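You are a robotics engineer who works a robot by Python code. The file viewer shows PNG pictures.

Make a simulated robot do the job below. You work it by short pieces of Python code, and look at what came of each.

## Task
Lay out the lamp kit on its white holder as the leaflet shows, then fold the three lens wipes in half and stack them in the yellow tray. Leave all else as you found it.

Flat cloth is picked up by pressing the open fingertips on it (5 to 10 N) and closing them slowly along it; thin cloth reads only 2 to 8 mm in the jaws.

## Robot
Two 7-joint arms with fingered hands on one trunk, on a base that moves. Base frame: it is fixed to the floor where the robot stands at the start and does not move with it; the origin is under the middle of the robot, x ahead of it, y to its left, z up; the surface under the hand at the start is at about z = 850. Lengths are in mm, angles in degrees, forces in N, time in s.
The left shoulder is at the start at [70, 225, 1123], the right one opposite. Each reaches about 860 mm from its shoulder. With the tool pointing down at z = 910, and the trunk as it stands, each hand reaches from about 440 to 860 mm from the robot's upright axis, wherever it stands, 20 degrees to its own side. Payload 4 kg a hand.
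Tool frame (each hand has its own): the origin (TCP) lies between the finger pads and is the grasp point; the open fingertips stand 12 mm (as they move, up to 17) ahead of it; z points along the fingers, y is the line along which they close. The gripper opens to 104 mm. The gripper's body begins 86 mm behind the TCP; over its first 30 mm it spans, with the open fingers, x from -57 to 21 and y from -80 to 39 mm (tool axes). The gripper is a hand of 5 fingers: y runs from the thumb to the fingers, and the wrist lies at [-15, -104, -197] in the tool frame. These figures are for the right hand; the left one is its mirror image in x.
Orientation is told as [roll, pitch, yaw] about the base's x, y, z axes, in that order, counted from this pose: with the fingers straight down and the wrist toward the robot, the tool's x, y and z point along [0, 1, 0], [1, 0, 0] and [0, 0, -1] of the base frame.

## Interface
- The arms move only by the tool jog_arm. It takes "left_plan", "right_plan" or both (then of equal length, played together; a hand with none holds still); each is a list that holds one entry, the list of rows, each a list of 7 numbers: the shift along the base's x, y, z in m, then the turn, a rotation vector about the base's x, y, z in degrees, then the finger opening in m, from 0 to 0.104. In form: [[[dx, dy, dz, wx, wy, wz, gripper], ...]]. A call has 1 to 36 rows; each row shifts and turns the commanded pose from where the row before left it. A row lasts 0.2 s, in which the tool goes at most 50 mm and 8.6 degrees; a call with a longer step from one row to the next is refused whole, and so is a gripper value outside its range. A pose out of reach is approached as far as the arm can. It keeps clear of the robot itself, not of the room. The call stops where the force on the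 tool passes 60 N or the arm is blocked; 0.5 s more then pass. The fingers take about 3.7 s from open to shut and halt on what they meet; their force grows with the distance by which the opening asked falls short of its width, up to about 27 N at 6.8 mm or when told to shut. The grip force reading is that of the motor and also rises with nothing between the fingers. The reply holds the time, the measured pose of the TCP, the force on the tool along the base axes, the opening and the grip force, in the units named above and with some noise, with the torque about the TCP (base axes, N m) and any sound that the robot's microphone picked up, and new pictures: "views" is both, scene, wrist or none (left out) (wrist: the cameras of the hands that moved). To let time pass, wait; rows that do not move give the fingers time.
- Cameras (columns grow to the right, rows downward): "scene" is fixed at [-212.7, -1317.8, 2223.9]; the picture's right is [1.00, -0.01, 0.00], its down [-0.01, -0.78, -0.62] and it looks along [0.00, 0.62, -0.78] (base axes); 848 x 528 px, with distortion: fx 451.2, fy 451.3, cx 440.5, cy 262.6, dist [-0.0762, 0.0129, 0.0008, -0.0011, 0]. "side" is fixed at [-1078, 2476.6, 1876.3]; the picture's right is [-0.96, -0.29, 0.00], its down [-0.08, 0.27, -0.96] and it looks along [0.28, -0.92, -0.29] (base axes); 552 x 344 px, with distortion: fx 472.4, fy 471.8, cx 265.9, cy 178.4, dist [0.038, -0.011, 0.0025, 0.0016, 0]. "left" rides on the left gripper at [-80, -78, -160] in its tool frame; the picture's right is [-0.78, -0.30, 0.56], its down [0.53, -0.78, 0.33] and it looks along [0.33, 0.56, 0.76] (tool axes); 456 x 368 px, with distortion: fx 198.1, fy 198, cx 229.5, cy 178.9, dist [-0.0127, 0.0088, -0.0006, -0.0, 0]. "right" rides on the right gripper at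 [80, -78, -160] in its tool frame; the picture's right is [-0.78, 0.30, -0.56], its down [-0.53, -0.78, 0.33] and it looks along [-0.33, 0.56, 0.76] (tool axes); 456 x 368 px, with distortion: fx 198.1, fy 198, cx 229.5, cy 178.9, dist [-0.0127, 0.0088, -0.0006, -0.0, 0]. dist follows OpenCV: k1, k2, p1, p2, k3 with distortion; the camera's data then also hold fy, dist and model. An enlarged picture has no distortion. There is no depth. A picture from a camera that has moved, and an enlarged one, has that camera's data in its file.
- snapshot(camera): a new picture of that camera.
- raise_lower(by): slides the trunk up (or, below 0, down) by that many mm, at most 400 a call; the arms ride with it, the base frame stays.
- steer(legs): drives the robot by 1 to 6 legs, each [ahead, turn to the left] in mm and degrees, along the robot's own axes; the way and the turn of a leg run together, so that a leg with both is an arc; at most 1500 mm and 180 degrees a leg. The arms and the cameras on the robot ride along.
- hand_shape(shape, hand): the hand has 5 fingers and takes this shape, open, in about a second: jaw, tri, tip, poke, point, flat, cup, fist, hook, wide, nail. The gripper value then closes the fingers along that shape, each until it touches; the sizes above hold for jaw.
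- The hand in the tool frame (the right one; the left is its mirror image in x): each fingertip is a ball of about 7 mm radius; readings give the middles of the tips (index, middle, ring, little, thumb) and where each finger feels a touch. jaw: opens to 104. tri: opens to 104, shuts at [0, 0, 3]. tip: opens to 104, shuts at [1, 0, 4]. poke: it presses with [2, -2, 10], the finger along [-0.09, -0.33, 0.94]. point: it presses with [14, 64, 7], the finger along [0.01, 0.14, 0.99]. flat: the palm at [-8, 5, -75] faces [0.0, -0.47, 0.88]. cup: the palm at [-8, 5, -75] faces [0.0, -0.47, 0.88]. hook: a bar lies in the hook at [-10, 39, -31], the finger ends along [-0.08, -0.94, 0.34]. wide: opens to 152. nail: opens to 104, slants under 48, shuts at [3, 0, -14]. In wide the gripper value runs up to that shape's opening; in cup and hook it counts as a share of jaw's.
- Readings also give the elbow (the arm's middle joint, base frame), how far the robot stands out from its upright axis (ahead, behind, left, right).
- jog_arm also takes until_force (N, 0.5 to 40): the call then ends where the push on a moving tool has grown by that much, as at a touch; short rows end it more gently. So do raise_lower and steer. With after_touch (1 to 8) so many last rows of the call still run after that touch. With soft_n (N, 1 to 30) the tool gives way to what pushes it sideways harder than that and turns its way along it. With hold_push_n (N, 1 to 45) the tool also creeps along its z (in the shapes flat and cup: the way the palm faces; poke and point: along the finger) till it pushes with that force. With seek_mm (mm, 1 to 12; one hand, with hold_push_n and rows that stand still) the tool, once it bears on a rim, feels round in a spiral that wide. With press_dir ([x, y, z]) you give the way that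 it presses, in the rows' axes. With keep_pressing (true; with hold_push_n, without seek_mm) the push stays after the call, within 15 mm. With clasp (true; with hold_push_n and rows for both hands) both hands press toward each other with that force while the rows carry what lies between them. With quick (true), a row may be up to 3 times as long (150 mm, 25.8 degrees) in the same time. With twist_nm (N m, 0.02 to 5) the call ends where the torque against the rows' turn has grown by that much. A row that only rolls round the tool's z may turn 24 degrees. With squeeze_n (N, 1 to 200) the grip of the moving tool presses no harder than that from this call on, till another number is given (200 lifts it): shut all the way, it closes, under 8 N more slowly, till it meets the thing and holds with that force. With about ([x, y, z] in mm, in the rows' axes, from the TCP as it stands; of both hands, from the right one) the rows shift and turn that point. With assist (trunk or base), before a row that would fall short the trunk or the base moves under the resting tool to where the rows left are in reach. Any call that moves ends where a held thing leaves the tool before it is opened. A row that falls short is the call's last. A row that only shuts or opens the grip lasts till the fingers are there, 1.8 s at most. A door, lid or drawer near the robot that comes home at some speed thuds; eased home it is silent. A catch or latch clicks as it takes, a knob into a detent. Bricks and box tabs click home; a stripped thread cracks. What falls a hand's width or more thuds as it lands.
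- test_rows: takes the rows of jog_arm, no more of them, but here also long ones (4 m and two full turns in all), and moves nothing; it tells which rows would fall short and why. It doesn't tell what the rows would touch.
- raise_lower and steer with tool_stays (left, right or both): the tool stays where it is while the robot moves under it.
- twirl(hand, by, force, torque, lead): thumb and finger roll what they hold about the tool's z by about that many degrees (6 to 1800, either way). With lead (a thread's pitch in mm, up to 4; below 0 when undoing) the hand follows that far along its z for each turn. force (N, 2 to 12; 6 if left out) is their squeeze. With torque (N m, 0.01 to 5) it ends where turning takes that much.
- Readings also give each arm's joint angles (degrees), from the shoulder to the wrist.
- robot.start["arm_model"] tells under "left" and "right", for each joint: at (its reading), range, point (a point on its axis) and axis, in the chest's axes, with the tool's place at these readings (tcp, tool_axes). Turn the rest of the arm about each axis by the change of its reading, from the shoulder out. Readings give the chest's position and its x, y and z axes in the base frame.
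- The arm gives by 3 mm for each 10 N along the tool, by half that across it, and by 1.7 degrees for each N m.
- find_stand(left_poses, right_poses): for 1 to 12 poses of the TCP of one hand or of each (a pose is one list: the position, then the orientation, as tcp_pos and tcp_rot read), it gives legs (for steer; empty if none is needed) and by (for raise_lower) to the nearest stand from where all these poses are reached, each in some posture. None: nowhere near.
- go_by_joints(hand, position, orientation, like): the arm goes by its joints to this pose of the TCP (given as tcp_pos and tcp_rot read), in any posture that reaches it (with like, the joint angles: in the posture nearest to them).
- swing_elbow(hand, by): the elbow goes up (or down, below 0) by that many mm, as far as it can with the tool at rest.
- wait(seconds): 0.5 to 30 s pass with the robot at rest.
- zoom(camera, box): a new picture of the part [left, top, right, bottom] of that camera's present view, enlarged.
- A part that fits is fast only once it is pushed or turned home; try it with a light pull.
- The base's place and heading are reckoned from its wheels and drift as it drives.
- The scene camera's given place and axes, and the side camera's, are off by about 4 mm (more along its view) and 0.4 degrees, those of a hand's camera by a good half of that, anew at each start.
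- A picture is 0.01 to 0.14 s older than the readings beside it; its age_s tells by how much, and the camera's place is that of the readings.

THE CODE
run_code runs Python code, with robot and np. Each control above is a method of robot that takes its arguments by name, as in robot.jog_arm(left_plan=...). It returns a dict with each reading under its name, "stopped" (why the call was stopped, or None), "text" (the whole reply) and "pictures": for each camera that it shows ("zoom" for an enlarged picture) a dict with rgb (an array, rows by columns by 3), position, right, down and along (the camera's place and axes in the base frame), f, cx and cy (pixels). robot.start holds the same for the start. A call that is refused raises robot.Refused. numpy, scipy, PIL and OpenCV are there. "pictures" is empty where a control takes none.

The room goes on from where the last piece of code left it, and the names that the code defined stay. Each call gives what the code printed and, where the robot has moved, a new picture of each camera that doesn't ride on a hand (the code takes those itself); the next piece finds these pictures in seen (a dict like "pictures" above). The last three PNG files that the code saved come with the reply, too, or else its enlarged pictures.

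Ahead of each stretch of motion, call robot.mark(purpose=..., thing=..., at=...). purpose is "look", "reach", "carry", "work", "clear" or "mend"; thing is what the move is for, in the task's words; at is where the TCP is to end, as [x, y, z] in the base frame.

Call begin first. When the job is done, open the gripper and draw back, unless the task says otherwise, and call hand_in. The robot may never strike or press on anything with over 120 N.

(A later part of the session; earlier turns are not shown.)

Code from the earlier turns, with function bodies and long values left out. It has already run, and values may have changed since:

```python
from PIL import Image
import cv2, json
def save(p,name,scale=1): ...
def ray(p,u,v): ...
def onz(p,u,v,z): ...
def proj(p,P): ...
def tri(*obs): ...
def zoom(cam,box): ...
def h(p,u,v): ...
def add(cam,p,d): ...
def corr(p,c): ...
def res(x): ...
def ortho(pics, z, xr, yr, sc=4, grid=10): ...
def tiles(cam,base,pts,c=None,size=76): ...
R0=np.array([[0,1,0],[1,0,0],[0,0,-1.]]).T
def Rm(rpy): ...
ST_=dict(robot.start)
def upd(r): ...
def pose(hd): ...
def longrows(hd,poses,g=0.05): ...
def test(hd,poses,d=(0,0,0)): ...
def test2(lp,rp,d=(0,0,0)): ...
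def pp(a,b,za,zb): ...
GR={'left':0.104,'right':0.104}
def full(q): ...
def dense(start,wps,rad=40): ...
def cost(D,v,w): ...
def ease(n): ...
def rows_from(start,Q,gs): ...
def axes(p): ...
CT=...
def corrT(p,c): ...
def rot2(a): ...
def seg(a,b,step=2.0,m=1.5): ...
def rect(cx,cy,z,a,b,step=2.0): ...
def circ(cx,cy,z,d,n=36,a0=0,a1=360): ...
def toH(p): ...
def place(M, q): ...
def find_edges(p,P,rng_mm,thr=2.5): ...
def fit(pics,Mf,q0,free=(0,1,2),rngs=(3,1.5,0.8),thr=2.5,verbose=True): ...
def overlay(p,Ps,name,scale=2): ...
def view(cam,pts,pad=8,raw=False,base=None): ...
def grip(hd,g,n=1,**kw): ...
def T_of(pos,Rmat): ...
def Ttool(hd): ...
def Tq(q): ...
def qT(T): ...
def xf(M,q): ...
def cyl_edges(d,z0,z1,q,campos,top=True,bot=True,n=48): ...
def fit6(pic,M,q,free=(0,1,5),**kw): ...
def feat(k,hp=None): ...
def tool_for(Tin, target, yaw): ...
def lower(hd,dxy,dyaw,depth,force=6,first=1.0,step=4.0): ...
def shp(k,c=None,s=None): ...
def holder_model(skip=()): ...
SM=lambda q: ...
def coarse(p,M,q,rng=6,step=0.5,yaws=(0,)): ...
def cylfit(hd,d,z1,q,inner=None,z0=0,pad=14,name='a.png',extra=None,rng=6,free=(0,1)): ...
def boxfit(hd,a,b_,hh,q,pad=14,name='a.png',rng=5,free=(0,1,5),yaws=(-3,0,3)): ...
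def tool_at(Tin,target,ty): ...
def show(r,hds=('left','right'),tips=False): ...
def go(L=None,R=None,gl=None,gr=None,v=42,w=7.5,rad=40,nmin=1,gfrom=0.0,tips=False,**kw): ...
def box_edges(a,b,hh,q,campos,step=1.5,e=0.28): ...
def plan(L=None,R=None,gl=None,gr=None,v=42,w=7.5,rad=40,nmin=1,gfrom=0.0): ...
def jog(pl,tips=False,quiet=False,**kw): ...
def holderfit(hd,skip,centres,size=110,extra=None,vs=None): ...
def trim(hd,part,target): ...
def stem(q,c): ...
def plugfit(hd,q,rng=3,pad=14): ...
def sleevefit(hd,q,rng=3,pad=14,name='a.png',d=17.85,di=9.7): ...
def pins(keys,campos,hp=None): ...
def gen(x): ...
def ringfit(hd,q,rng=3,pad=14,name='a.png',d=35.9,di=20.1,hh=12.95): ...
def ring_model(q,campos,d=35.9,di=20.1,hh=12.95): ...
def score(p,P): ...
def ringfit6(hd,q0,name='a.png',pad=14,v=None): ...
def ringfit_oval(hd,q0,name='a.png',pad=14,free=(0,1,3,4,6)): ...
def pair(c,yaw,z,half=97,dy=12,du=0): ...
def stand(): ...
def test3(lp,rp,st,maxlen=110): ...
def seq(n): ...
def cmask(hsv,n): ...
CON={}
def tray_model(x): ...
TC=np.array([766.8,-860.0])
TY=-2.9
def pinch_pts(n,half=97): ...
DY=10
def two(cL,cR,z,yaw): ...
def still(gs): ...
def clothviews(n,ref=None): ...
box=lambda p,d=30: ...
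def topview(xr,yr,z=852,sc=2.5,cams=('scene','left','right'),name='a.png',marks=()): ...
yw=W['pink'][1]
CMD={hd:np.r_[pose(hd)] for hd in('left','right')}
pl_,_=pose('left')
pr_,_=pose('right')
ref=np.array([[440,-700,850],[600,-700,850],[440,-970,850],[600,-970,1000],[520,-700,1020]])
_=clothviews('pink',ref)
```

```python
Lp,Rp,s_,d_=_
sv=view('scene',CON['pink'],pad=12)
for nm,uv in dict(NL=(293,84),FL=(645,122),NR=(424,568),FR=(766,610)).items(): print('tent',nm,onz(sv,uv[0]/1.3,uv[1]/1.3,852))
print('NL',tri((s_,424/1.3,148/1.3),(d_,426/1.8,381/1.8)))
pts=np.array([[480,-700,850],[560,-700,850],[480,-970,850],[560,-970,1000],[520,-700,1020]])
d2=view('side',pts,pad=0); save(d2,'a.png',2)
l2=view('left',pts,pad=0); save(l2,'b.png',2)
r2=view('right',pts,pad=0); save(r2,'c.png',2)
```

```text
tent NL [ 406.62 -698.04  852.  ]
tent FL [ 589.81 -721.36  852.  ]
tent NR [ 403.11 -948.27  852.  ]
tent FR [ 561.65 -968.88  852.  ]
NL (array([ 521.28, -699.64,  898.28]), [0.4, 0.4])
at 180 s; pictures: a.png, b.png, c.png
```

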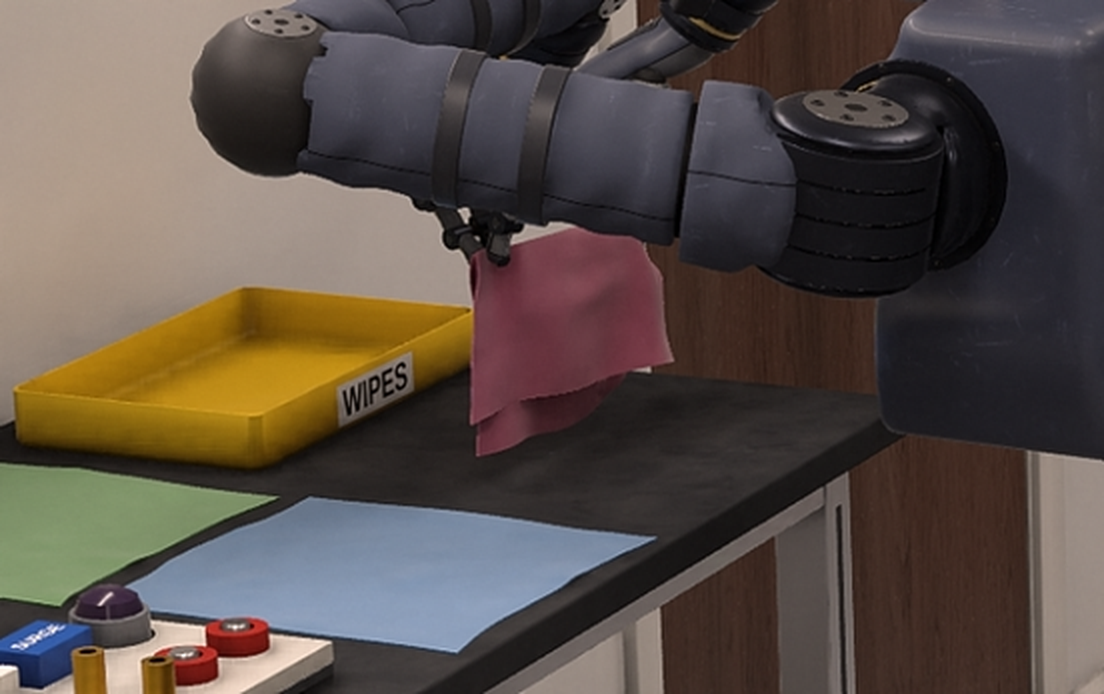

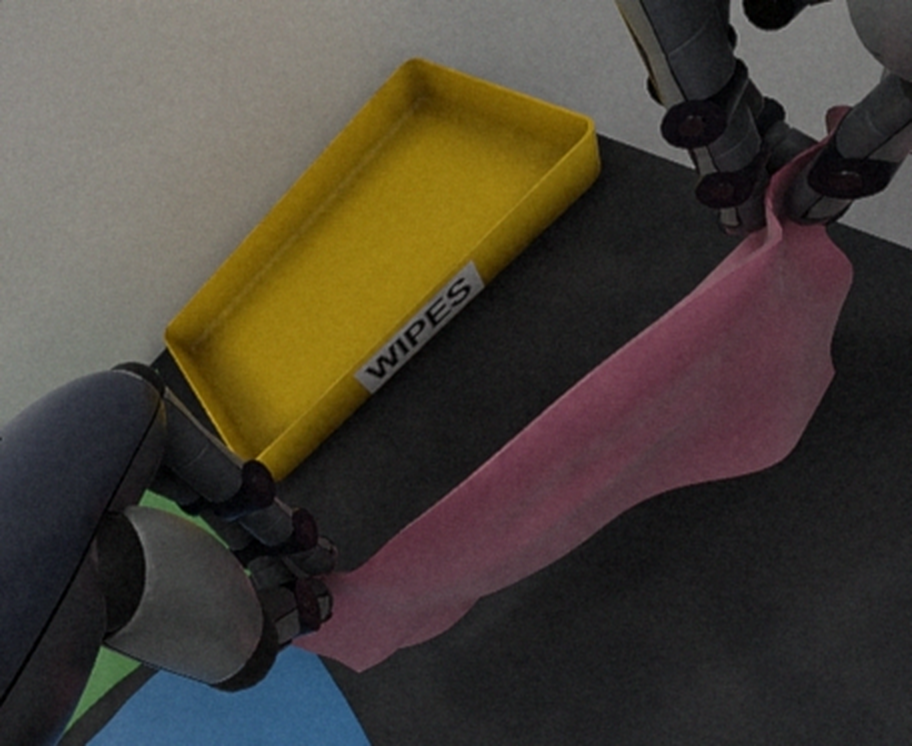

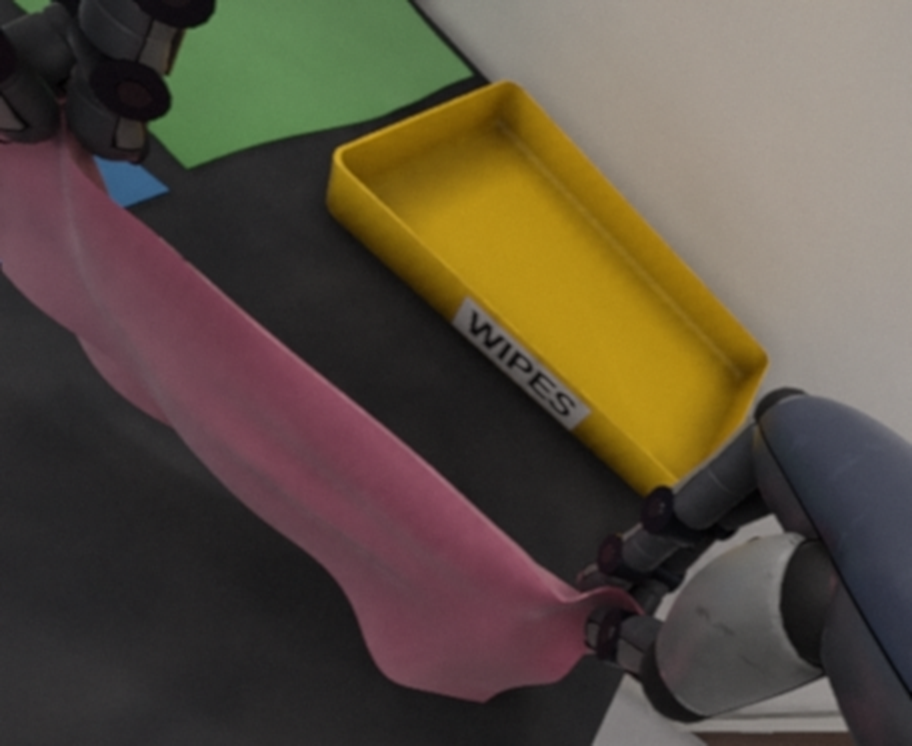

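```python
from scipy.interpolate import PchipInterpolator
def plan2(WL,WR,v=16,gl=None,gr=None,w=7):
    A=np.array([np.r_[CMD['left'],CMD['right']]]+[np.r_[full(a),full(b)] for a,b in zip(WL,WR)])
    d=np.diff(A,axis=0); vv=np.broadcast_to(np.array(v,float),(len(d),))
    c=np.maximum.reduce([np.linalg.norm(d[:,0:3],axis=1)/vv,np.linalg.norm(d[:,6:9],axis=1)/vv,np.linalg.norm(d[:,3:6],axis=1)/w,np.linalg.norm(d[:,9:12],axis=1)/w])
    s=np.r_[0,np.cumsum(c)]; n=1
    while ease(n)[1]<s[-1]: n+=1
    Q=PchipInterpolator(s,A)(ease(n)[0]*s[-1])
    g=lambda hd,x:[GR[hd] if x is None else x/1000]*n
    return {'left_plan':[rows_from(CMD['left'],Q[:,:6],g('left',gl))],'right_plan':[rows_from(CMD['right'],Q[:,6:],g('right',gr))]}
def go2(WL,WR,v=16,gl=None,gr=None,tips=False,**kw):
    pl=plan2(WL,WR,v,gl,gr); print('rows',len(pl['left_plan'][0]))
    t=robot.test_rows(**pl)['text']
    if 'fall short' in t: print(t); raise RuntimeError('short')
    r=jog(pl,tips,**kw); print('    elbows',r['left_elbow'],r['right_elbow']); return r
def TP(u,v,z,hd,pitch=0): return [*(TC+rot2(TY)@[u,v]),z,0,pitch,TY+(-DY if hd=='left' else DY)]
UL=[(-140,1005),(-87,992),(-50,984),(-20,963),(5,930),(25,900),(45,885),(60,880)]
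UR=[(-140,982),(-87,964),(-60,958),(-37,942),(-18,917),(0,893),(19,878),(35,872)]
robot.mark(purpose='carry',thing='folded pink wipe into the yellow tray',at=TP(60,95,880,'left')[:3])
r=go2([TP(u,95,z,'left') for u,z in UL],[TP(u,-96,z,'right') for u,z in UR],v=[26,18,14,14,14,14,12,12],tips=True)
TREF=np.array([[*(TC+rot2(TY)@[u,v]),z] for u in(-110,100) for v in(-150,150) for z in(850,890)])
def trayviews():
    Lp=corrT(robot.snapshot(camera='left')['pictures']['left'],CT['left']); Rp=corrT(robot.snapshot(camera='right')['pictures']['right'],CT['right'])
    Image.fromarray(cv2.resize(np.concatenate([Lp['rgb'],Rp['rgb']],1),None,fx=1.7,fy=1.7,interpolation=cv2.INTER_CUBIC)).save('a.png')
    s_=view('scene',TREF,pad=4); save(s_,'b.png',1.3)
    d_=view('side',TREF,pad=4); save(d_,'c.png',1.6)
    return Lp,Rp,s_,d_
_=trayviews()
```

```text
rows 24
t 185.3 stopped: 
  left [832.2, -769.0, 878.8] [0.1, -0.1, -13.2] F [-0.6, 0.8, 0.3] gap 0.0 gf 27.2
    tips [[-8.4, -1.3, 2.9], [9.1, -3.4, 3.0], [25.0, -5.4, -65.4], [36.8, -6.3, -69.7], [-0.2, -13.6, 1.9]]
  right [797.6, -957.1, 871.0] [0.0, 0.1, 6.9] F [-0.1, 0.9, 2.0] gap 0.0 gf 27.1
    tips [[7.6, -1.6, 2.7], [-9.0, -1.5, 2.1], [-24.0, -5.3, -64.4], [-37.3, -5.8, -70.3], [0.3, -13.9, 1.8]]
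    elbows [494.0, -534.0, 1095.0] [398.0, -1071.0, 1062.0]
at 185 s; pictures: scene, side, a.png, b.png, c.png
```

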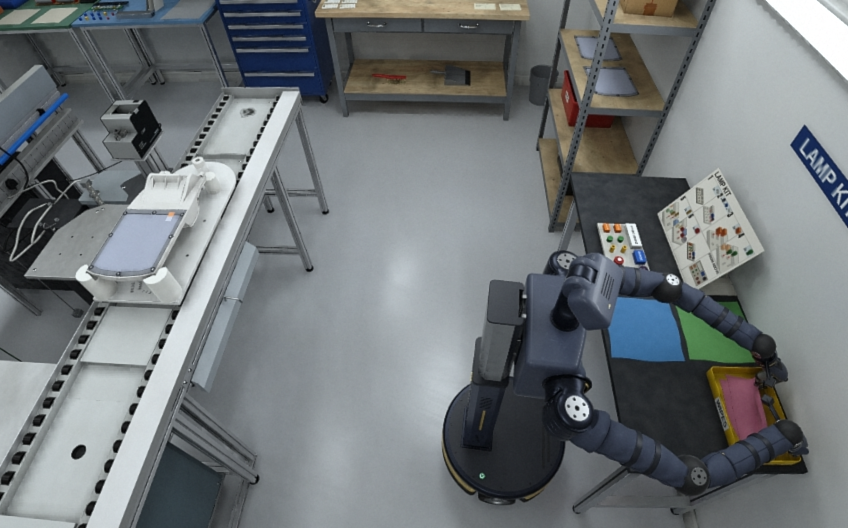

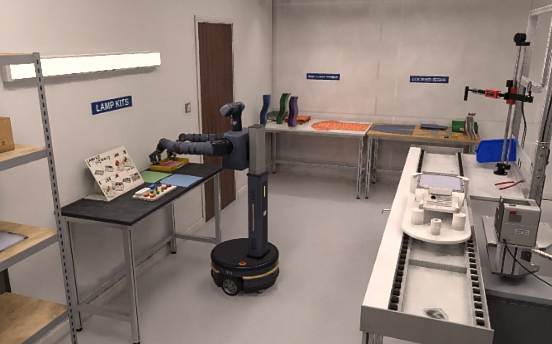

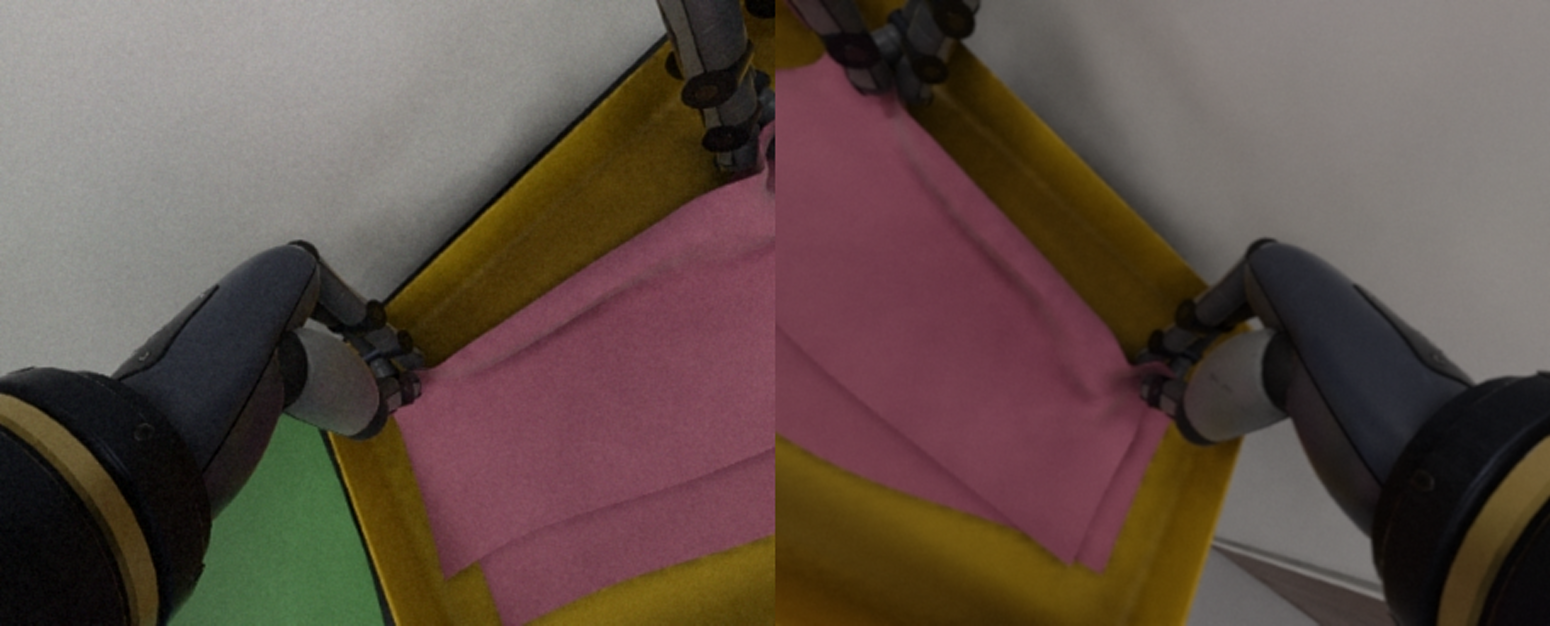

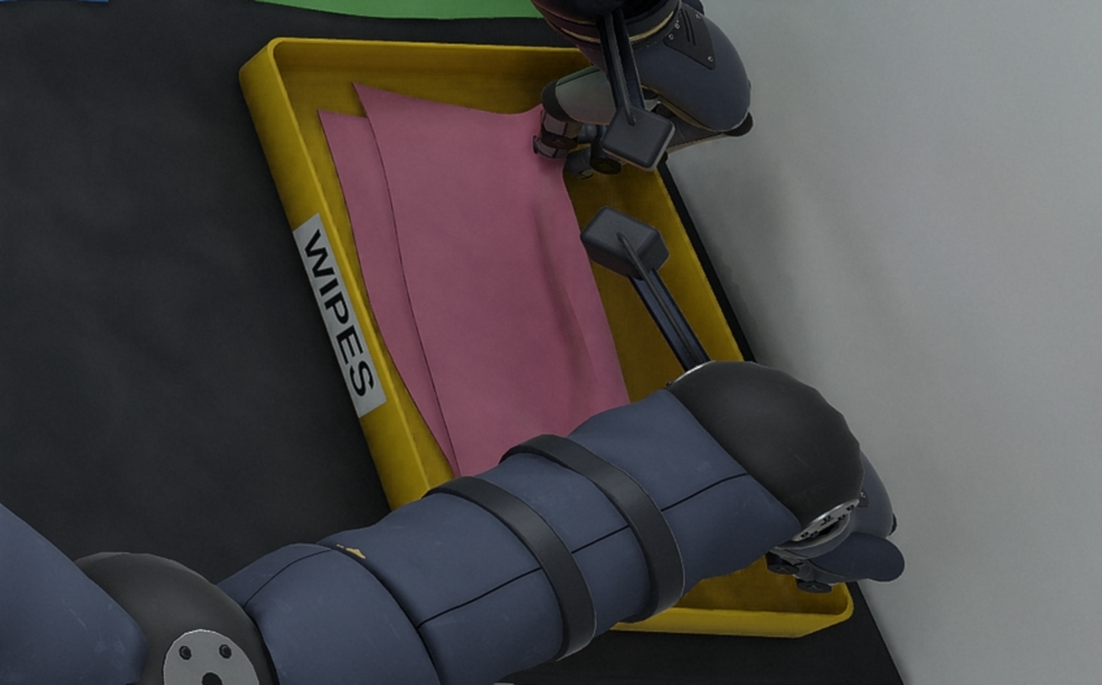

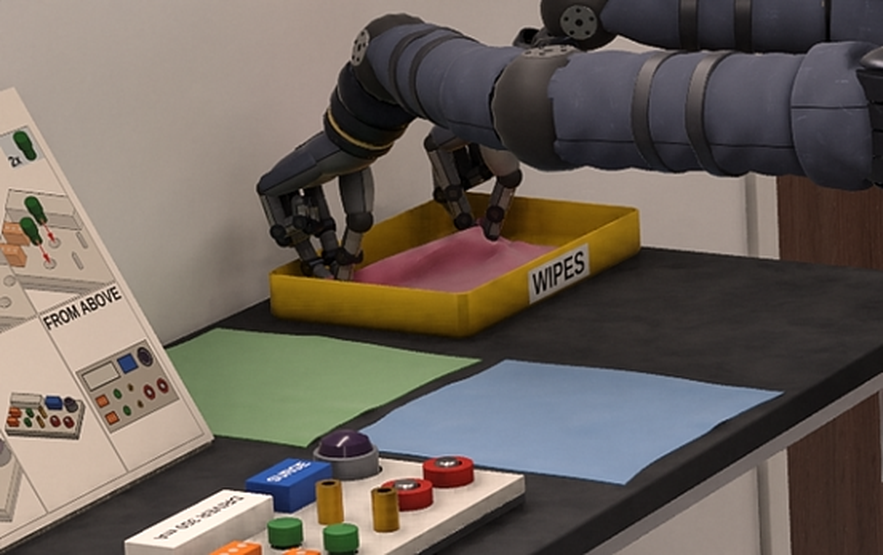

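```python
o=topview((660,880),(-1025,-695),z=857,sc=1.75,marks=[np.array([pose('left')[0],pose('right')[0]])])
Lp,Rp,s_,d_=_
def uv_(P): return (np.array(P[:2])-TC)@rot2(TY)
for nm,(u,v_) in dict(topL=(353,82),botL=(317,110)).items(): print(nm,uv_(onz(s_,u/1.3,v_/1.3,857)))
for nm,(u,v_) in dict(topR=(1072,566),botR=(1103,573)).items(): print(nm,uv_(onz(Rp,u/1.7-456,v_/1.7,857)))
```

```text
topL [-32.86 138.36]
botL [-59.45 120.35]
topR [ -60.7  -109.96]
botR [ -57.12 -125.32]
at 185 s; pictures: a.png
```

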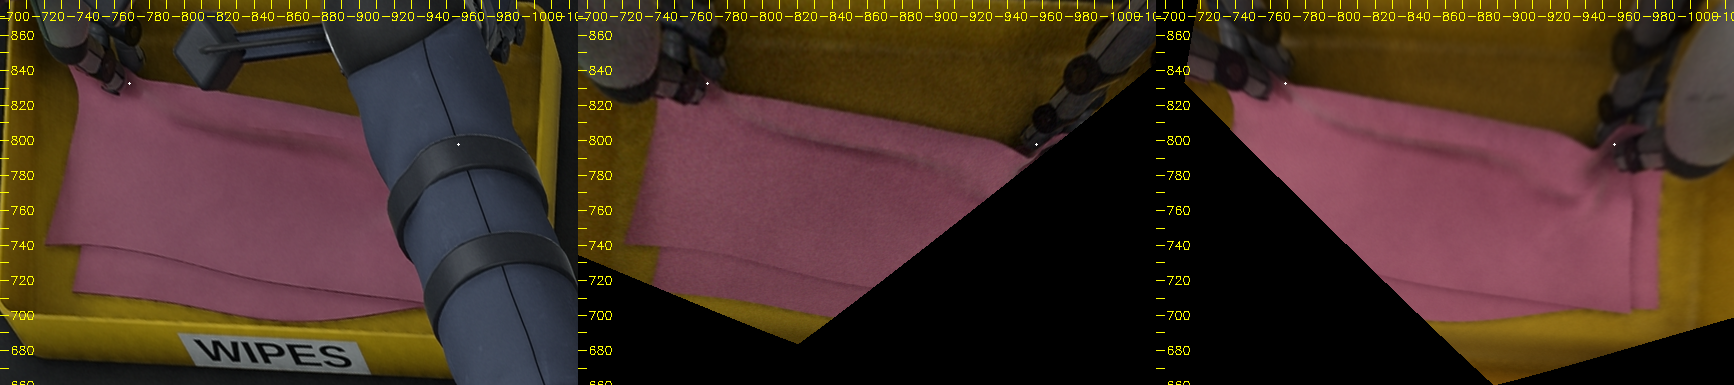

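```python
robot.mark(purpose='mend',thing='pink wipe (line up its left corners)',at=TP(14,120,872,'left')[:3])
jog({'left_plan':[[[-0.002,0,0.002,0,0,0,0.016]]]})
def thumb_pose(u,v,z,g=70,pitch=-10,yaw=None):
    yaw=TY-DY if yaw is None else yaw
    off=Rm([0,pitch,yaw])@R0@np.array([0,-(g/2+8),3.0])   # thumb tip centre from the TCP
    return [*(np.r_[TC+rot2(TY)@[u,v],z]-off),0,pitch,yaw]
tp=thumb_pose(-24,127,880); print(tp)
go(L=[TP(50,98,905,'left'),[tp[0],tp[1],905,*tp[3:]],tp],gl=70,v=14,rad=12,gfrom=0.3,tips=True)
o=topview((660,880),(-1025,-695),z=856,sc=1.75,marks=[np.array([np.r_[TC+rot2(TY)@[-24,127],0]])])
save(view('side',TREF,pad=4),'c.png',1.6)
```

```text
t 186.1 stopped: 
  left [829.8, -768.8, 880.9] [0.2, -0.2, -13.2] F [-2.4, 1.9, 0.6] gap 16.7 gf 0.1
    touch [None, [9.7, 41.1, -9.1], None, None, None]
[np.float64(790.0261947013498), np.float64(-741.2860232880033), np.float64(890.4212948987147), 0, -10, -12.9]
t 188.4 stopped: 
  left [790.5, -741.7, 889.6] [0.1, -9.7, -12.9] F [0.5, 2.1, -0.7] gap 68.6 gf 0.0
    tips [[-9.2, 42.6, 4.1], [7.2, 41.1, 4.0], [24.8, -6.9, -56.2], [36.2, -7.6, -61.9], [1.4, -43.4, 3.0]]
    elbows [494.0, -437.0, 1102.0] [397.0, -1072.0, 1062.0]
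at 188 s; pictures: scene, side, a.png, c.png
```

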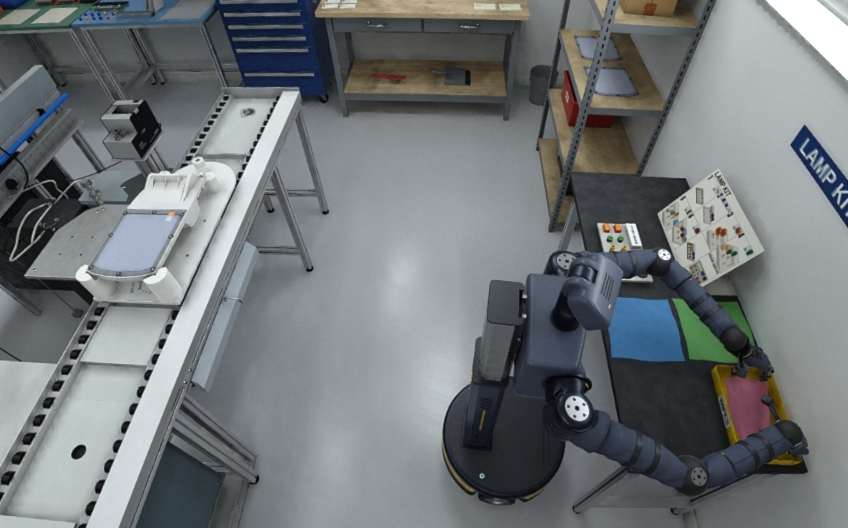

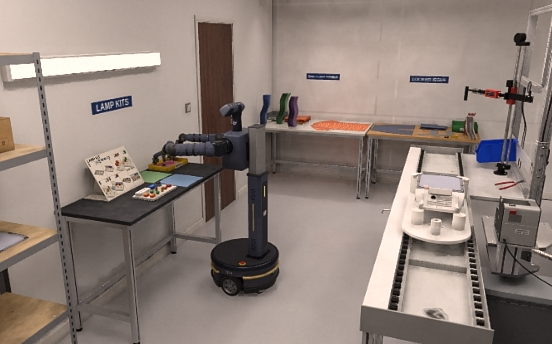

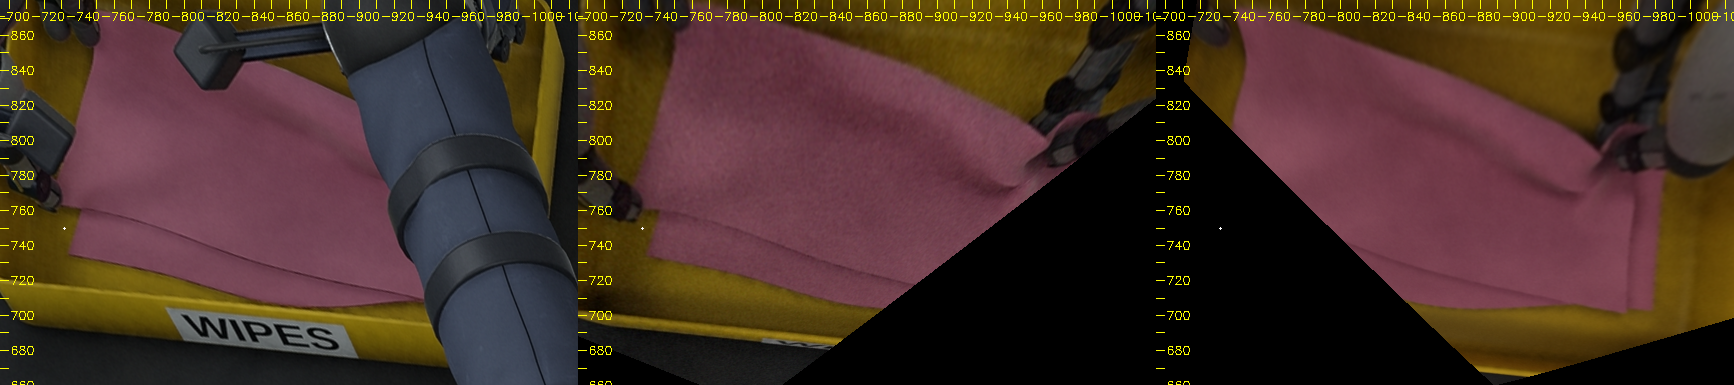

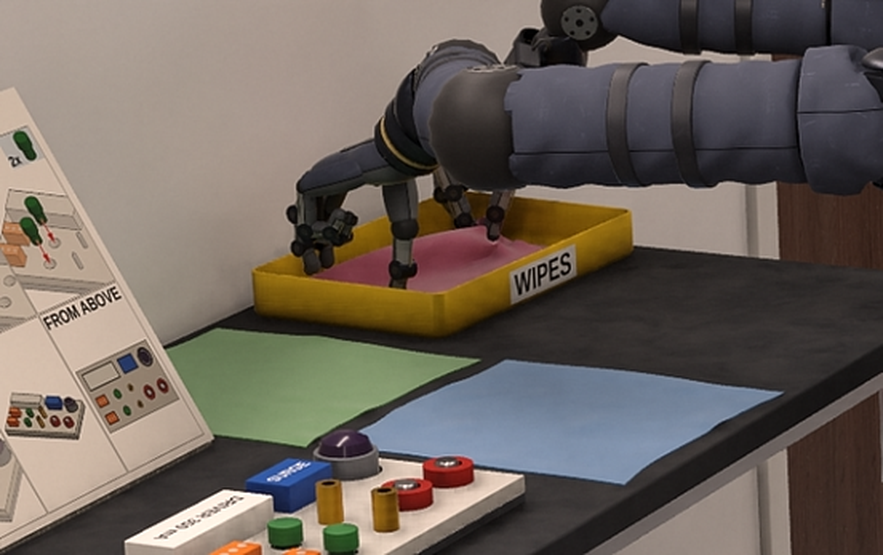

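```python
Lp,Rp,s_,d_=trayviews()
q=fit([s_],tray_model,[778,-860,-7,188,300,887],free=(0,1,2),rngs=(6,4,2,1))
overlay(s_,[tray_model(q)],'b.png',1.5)
topview((660,900),(-1040,-680),z=858,sc=2.0,name='c.png')
```

```text
fit [ 778.94 -856.6    -5.8   188.    300.    887.  ] n 116 inl 88 med 0.17
at 188 s; pictures: a.png, b.png
```

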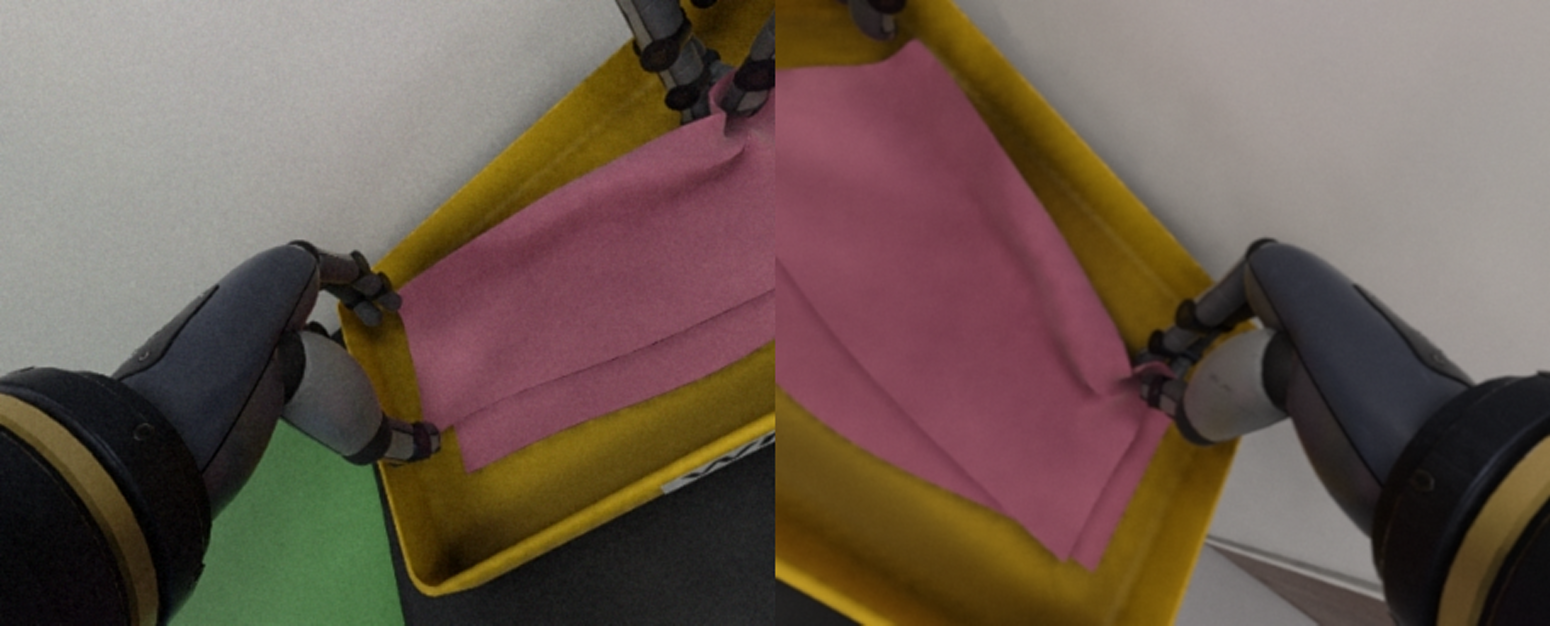

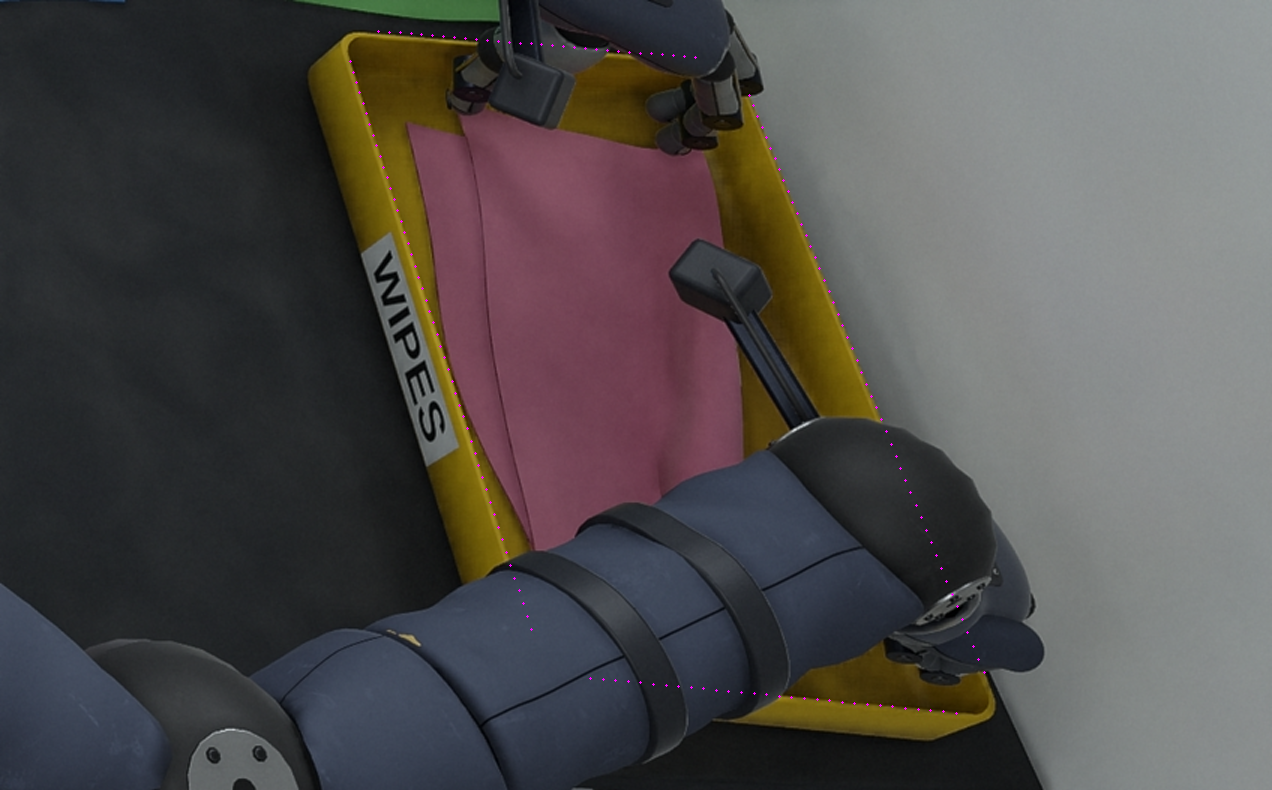

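View c.png

```text
The path c.png is not an absolute path, it should start with `/`. Maybe you meant /c.png?
```

```python
TC0,TY0=TC.copy(),TY
TC=q[:2].copy(); TY=float(q[2])
o=topview((670,890),(-1020,-690),z=857,sc=2.2,name='a.png',cams=('left','right'))
print(o[0].shape)
print(ST_['left_fingertips'],ST_['right_fingertips'])
```

```text
(484, 726, 3)
[[-9.2, 42.6, 4.1], [7.2, 41.1, 4.0], [24.8, -6.9, -56.2], [36.2, -7.6, -61.9], [1.4, -43.4, 3.0]] [[7.6, -1.6, 2.7], [-9.0, -1.5, 2.1], [-24.0, -5.3, -64.4], [-37.3, -5.8, -70.3], [0.3, -13.9, 1.8]]
at 188 s; pictures: a.png
```

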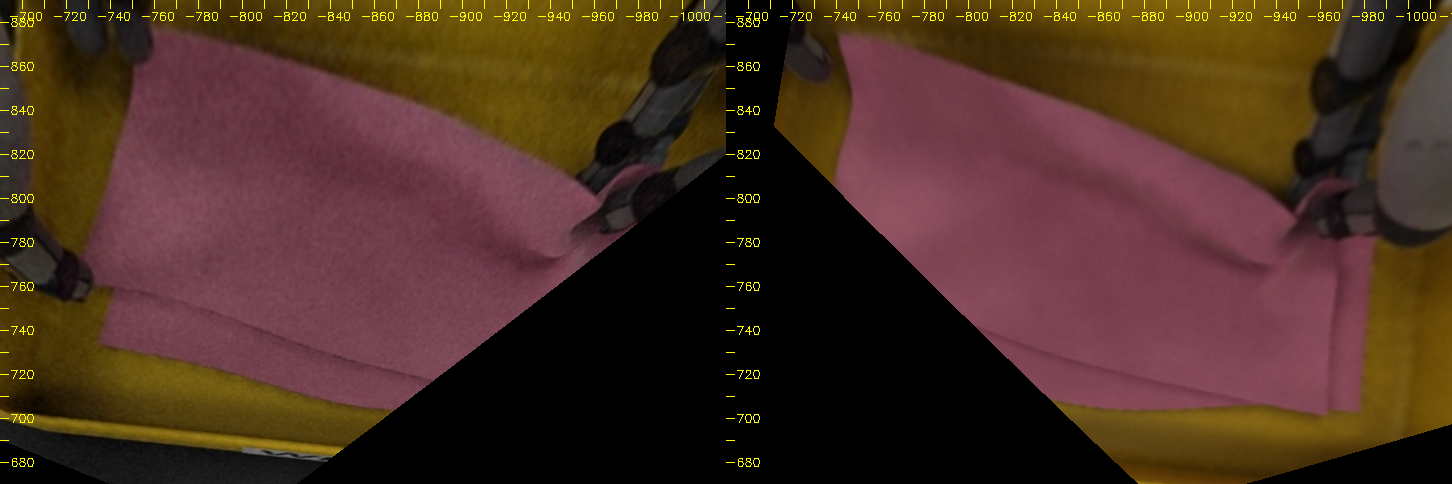

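```python
CMD={hd:np.r_[pose(hd)] for hd in('left','right')}
u,v=uv_([772,-735]); print(u,v)
P1=thumb_pose(u,v,866,g=50,pitch=-10,yaw=-12.9); print(P1)
P2=np.array(P1); P2[:2]+=[-26,-3]
robot.mark(purpose='work',thing='pink lens wipe',at=[float(x) for x in P2[:3]])
mid=np.array(P1); mid[2]+=9; mid[0]-=3
r=go(L=[list(mid),P1],gl=50,v=10,rad=8,nmin=5,tips=True)
Lp,Rp,s_,d_=trayviews()
```

```text
-19.19971955659455 120.2769986843404
[np.float64(803.1706320702782), np.float64(-742.1390277611515), np.float64(874.6848131220453), 0, -10, -12.9]
t 189.7 stopped: 
  left [803.4, -742.2, 874.4] [0.2, -10.2, -13.0] F [0.8, 0.8, -0.4] gap 49.0 gf 0.0
    tips [[-9.1, 32.3, 3.6], [9.4, 31.8, 3.0], [25.7, -6.8, -54.8], [36.2, -7.6, -61.9], [-0.4, -32.5, 2.4]]
    elbows [495.0, -446.0, 1092.0] [397.0, -1072.0, 1062.0]
at 190 s; pictures: scene, side, a.png, b.png, c.png
```

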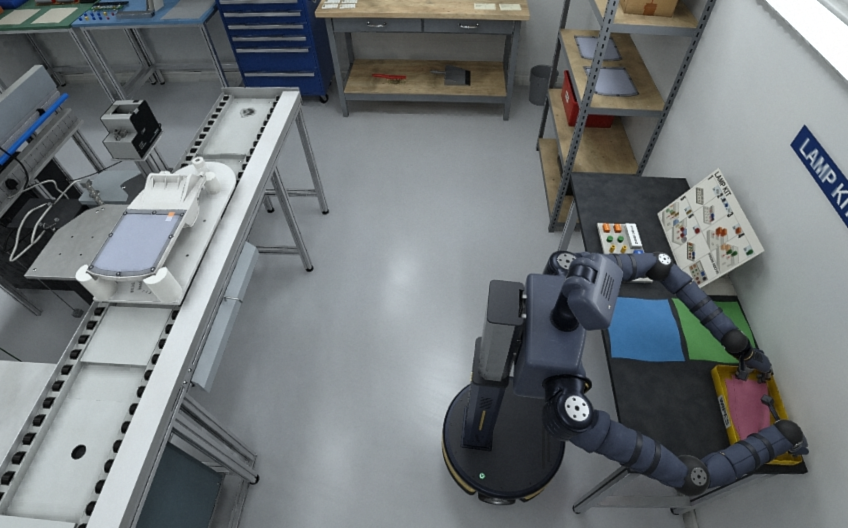

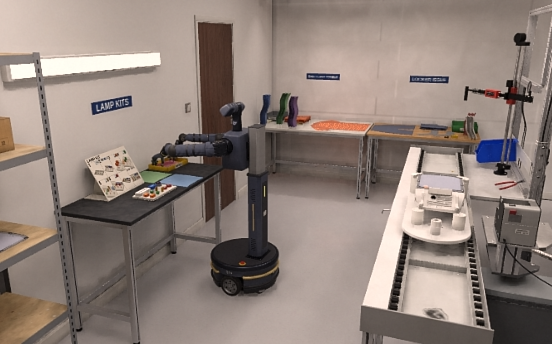

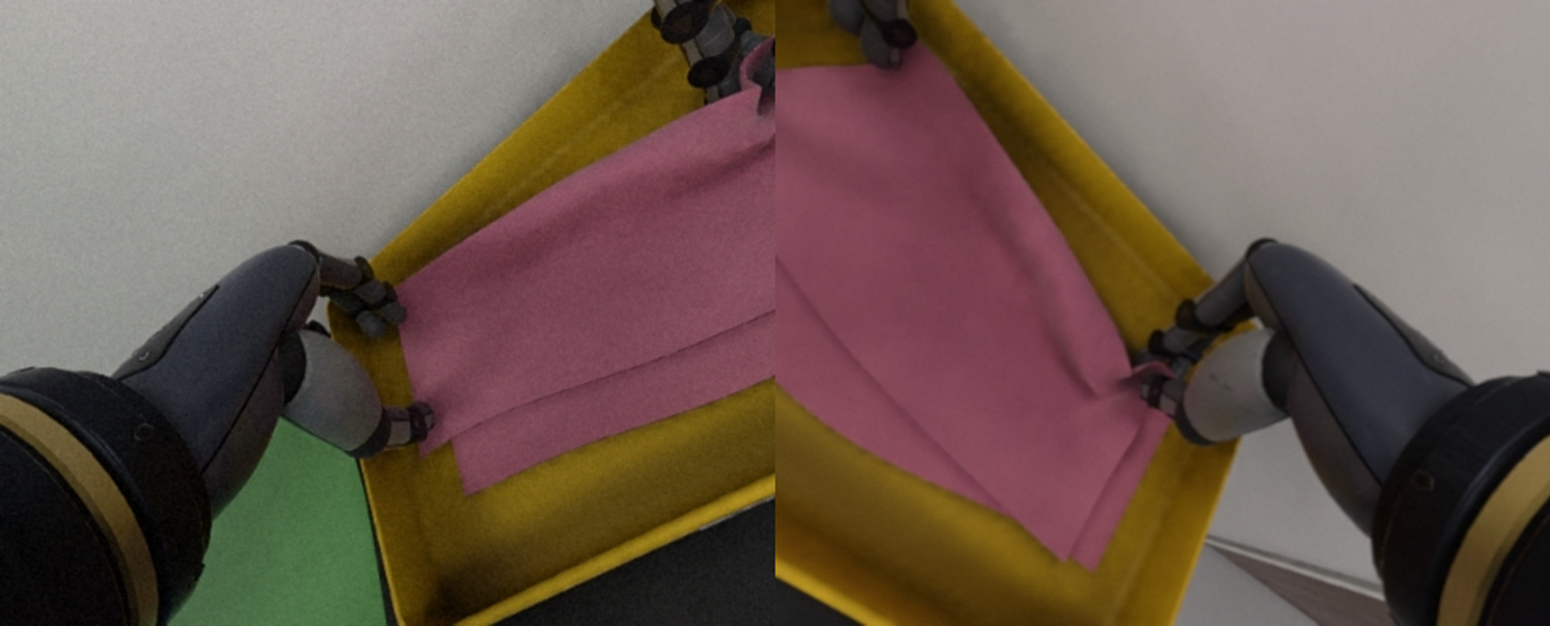

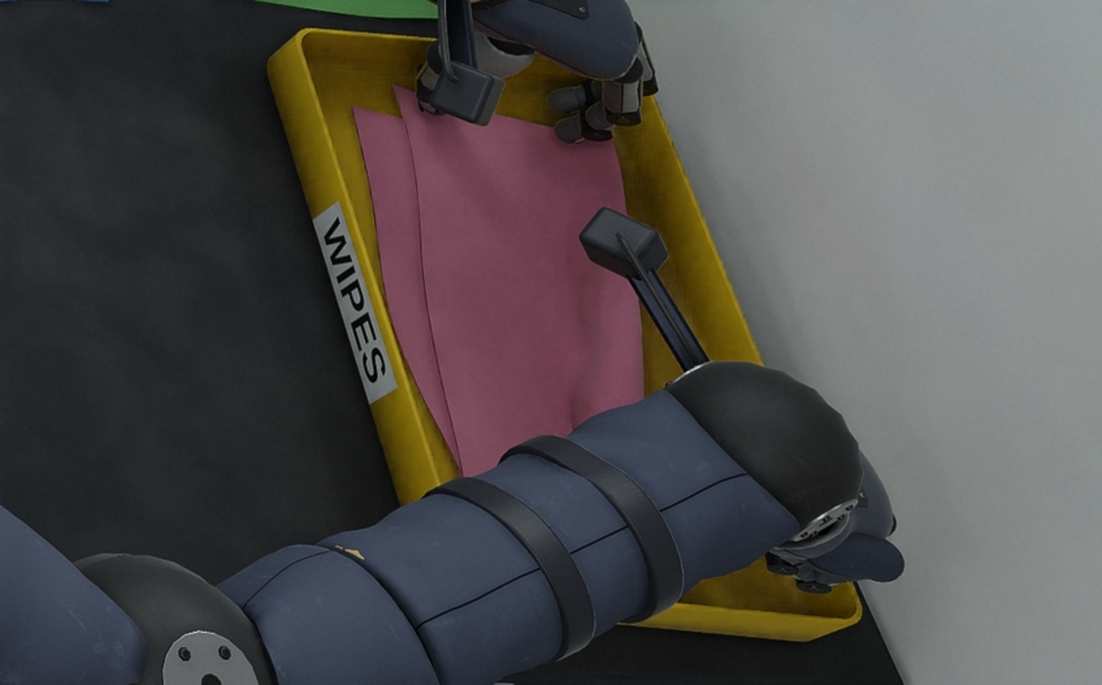

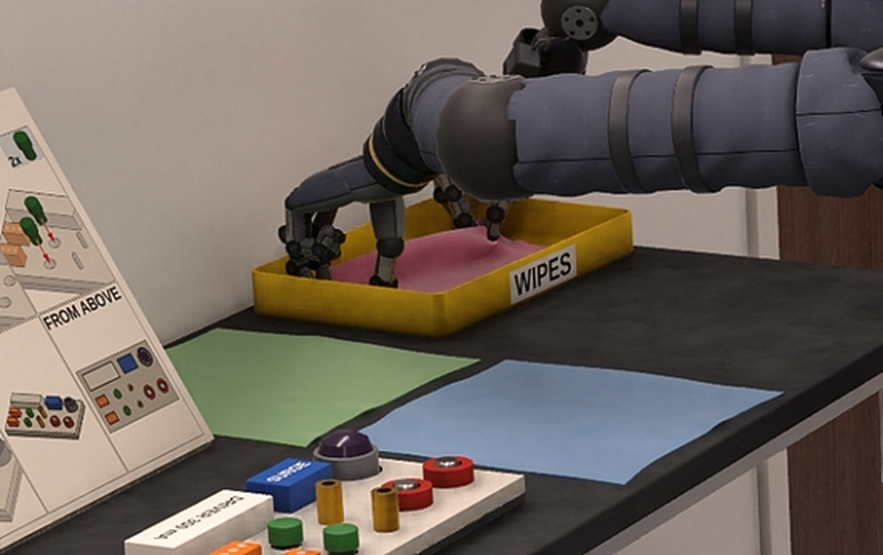

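```python
g=0.05
rows=[[0,0,-0.0015,0,0,0,g]]*2+[[0,0,0,0,0,0,g]]*3
d=np.array([-26,-4])/1000
for w_ in np.diff(np.r_[0,ease(6)[0]]): rows.append([d[0]*w_,d[1]*w_,0,0,0,0,g])
r=jog({'left_plan':[rows]},tips=True,hold_push_n=4,press_dir=[0,0,-1])
Lp,Rp,s_,d_=trayviews()
o=topview((670,890),(-1020,-690),z=857,sc=2.2,name='c.png',cams=('left','right'))
```

```text
t 192.2 stopped: 
  left [777.8, -746.5, 872.3] [0.2, -10.2, -13.1] F [0.8, 2.2, 4.6] gap 50.4 gf 0.0
    tips [[-9.1, 32.3, 3.6], [7.9, 32.5, 2.6], [25.7, -6.8, -54.8], [36.2, -7.6, -61.9], [1.6, -33.1, 2.7]]
    touch [None, None, None, None, [-2.7, -36.4, 11.9]]
at 192 s; pictures: scene, side, a.png, b.png, c.png
```

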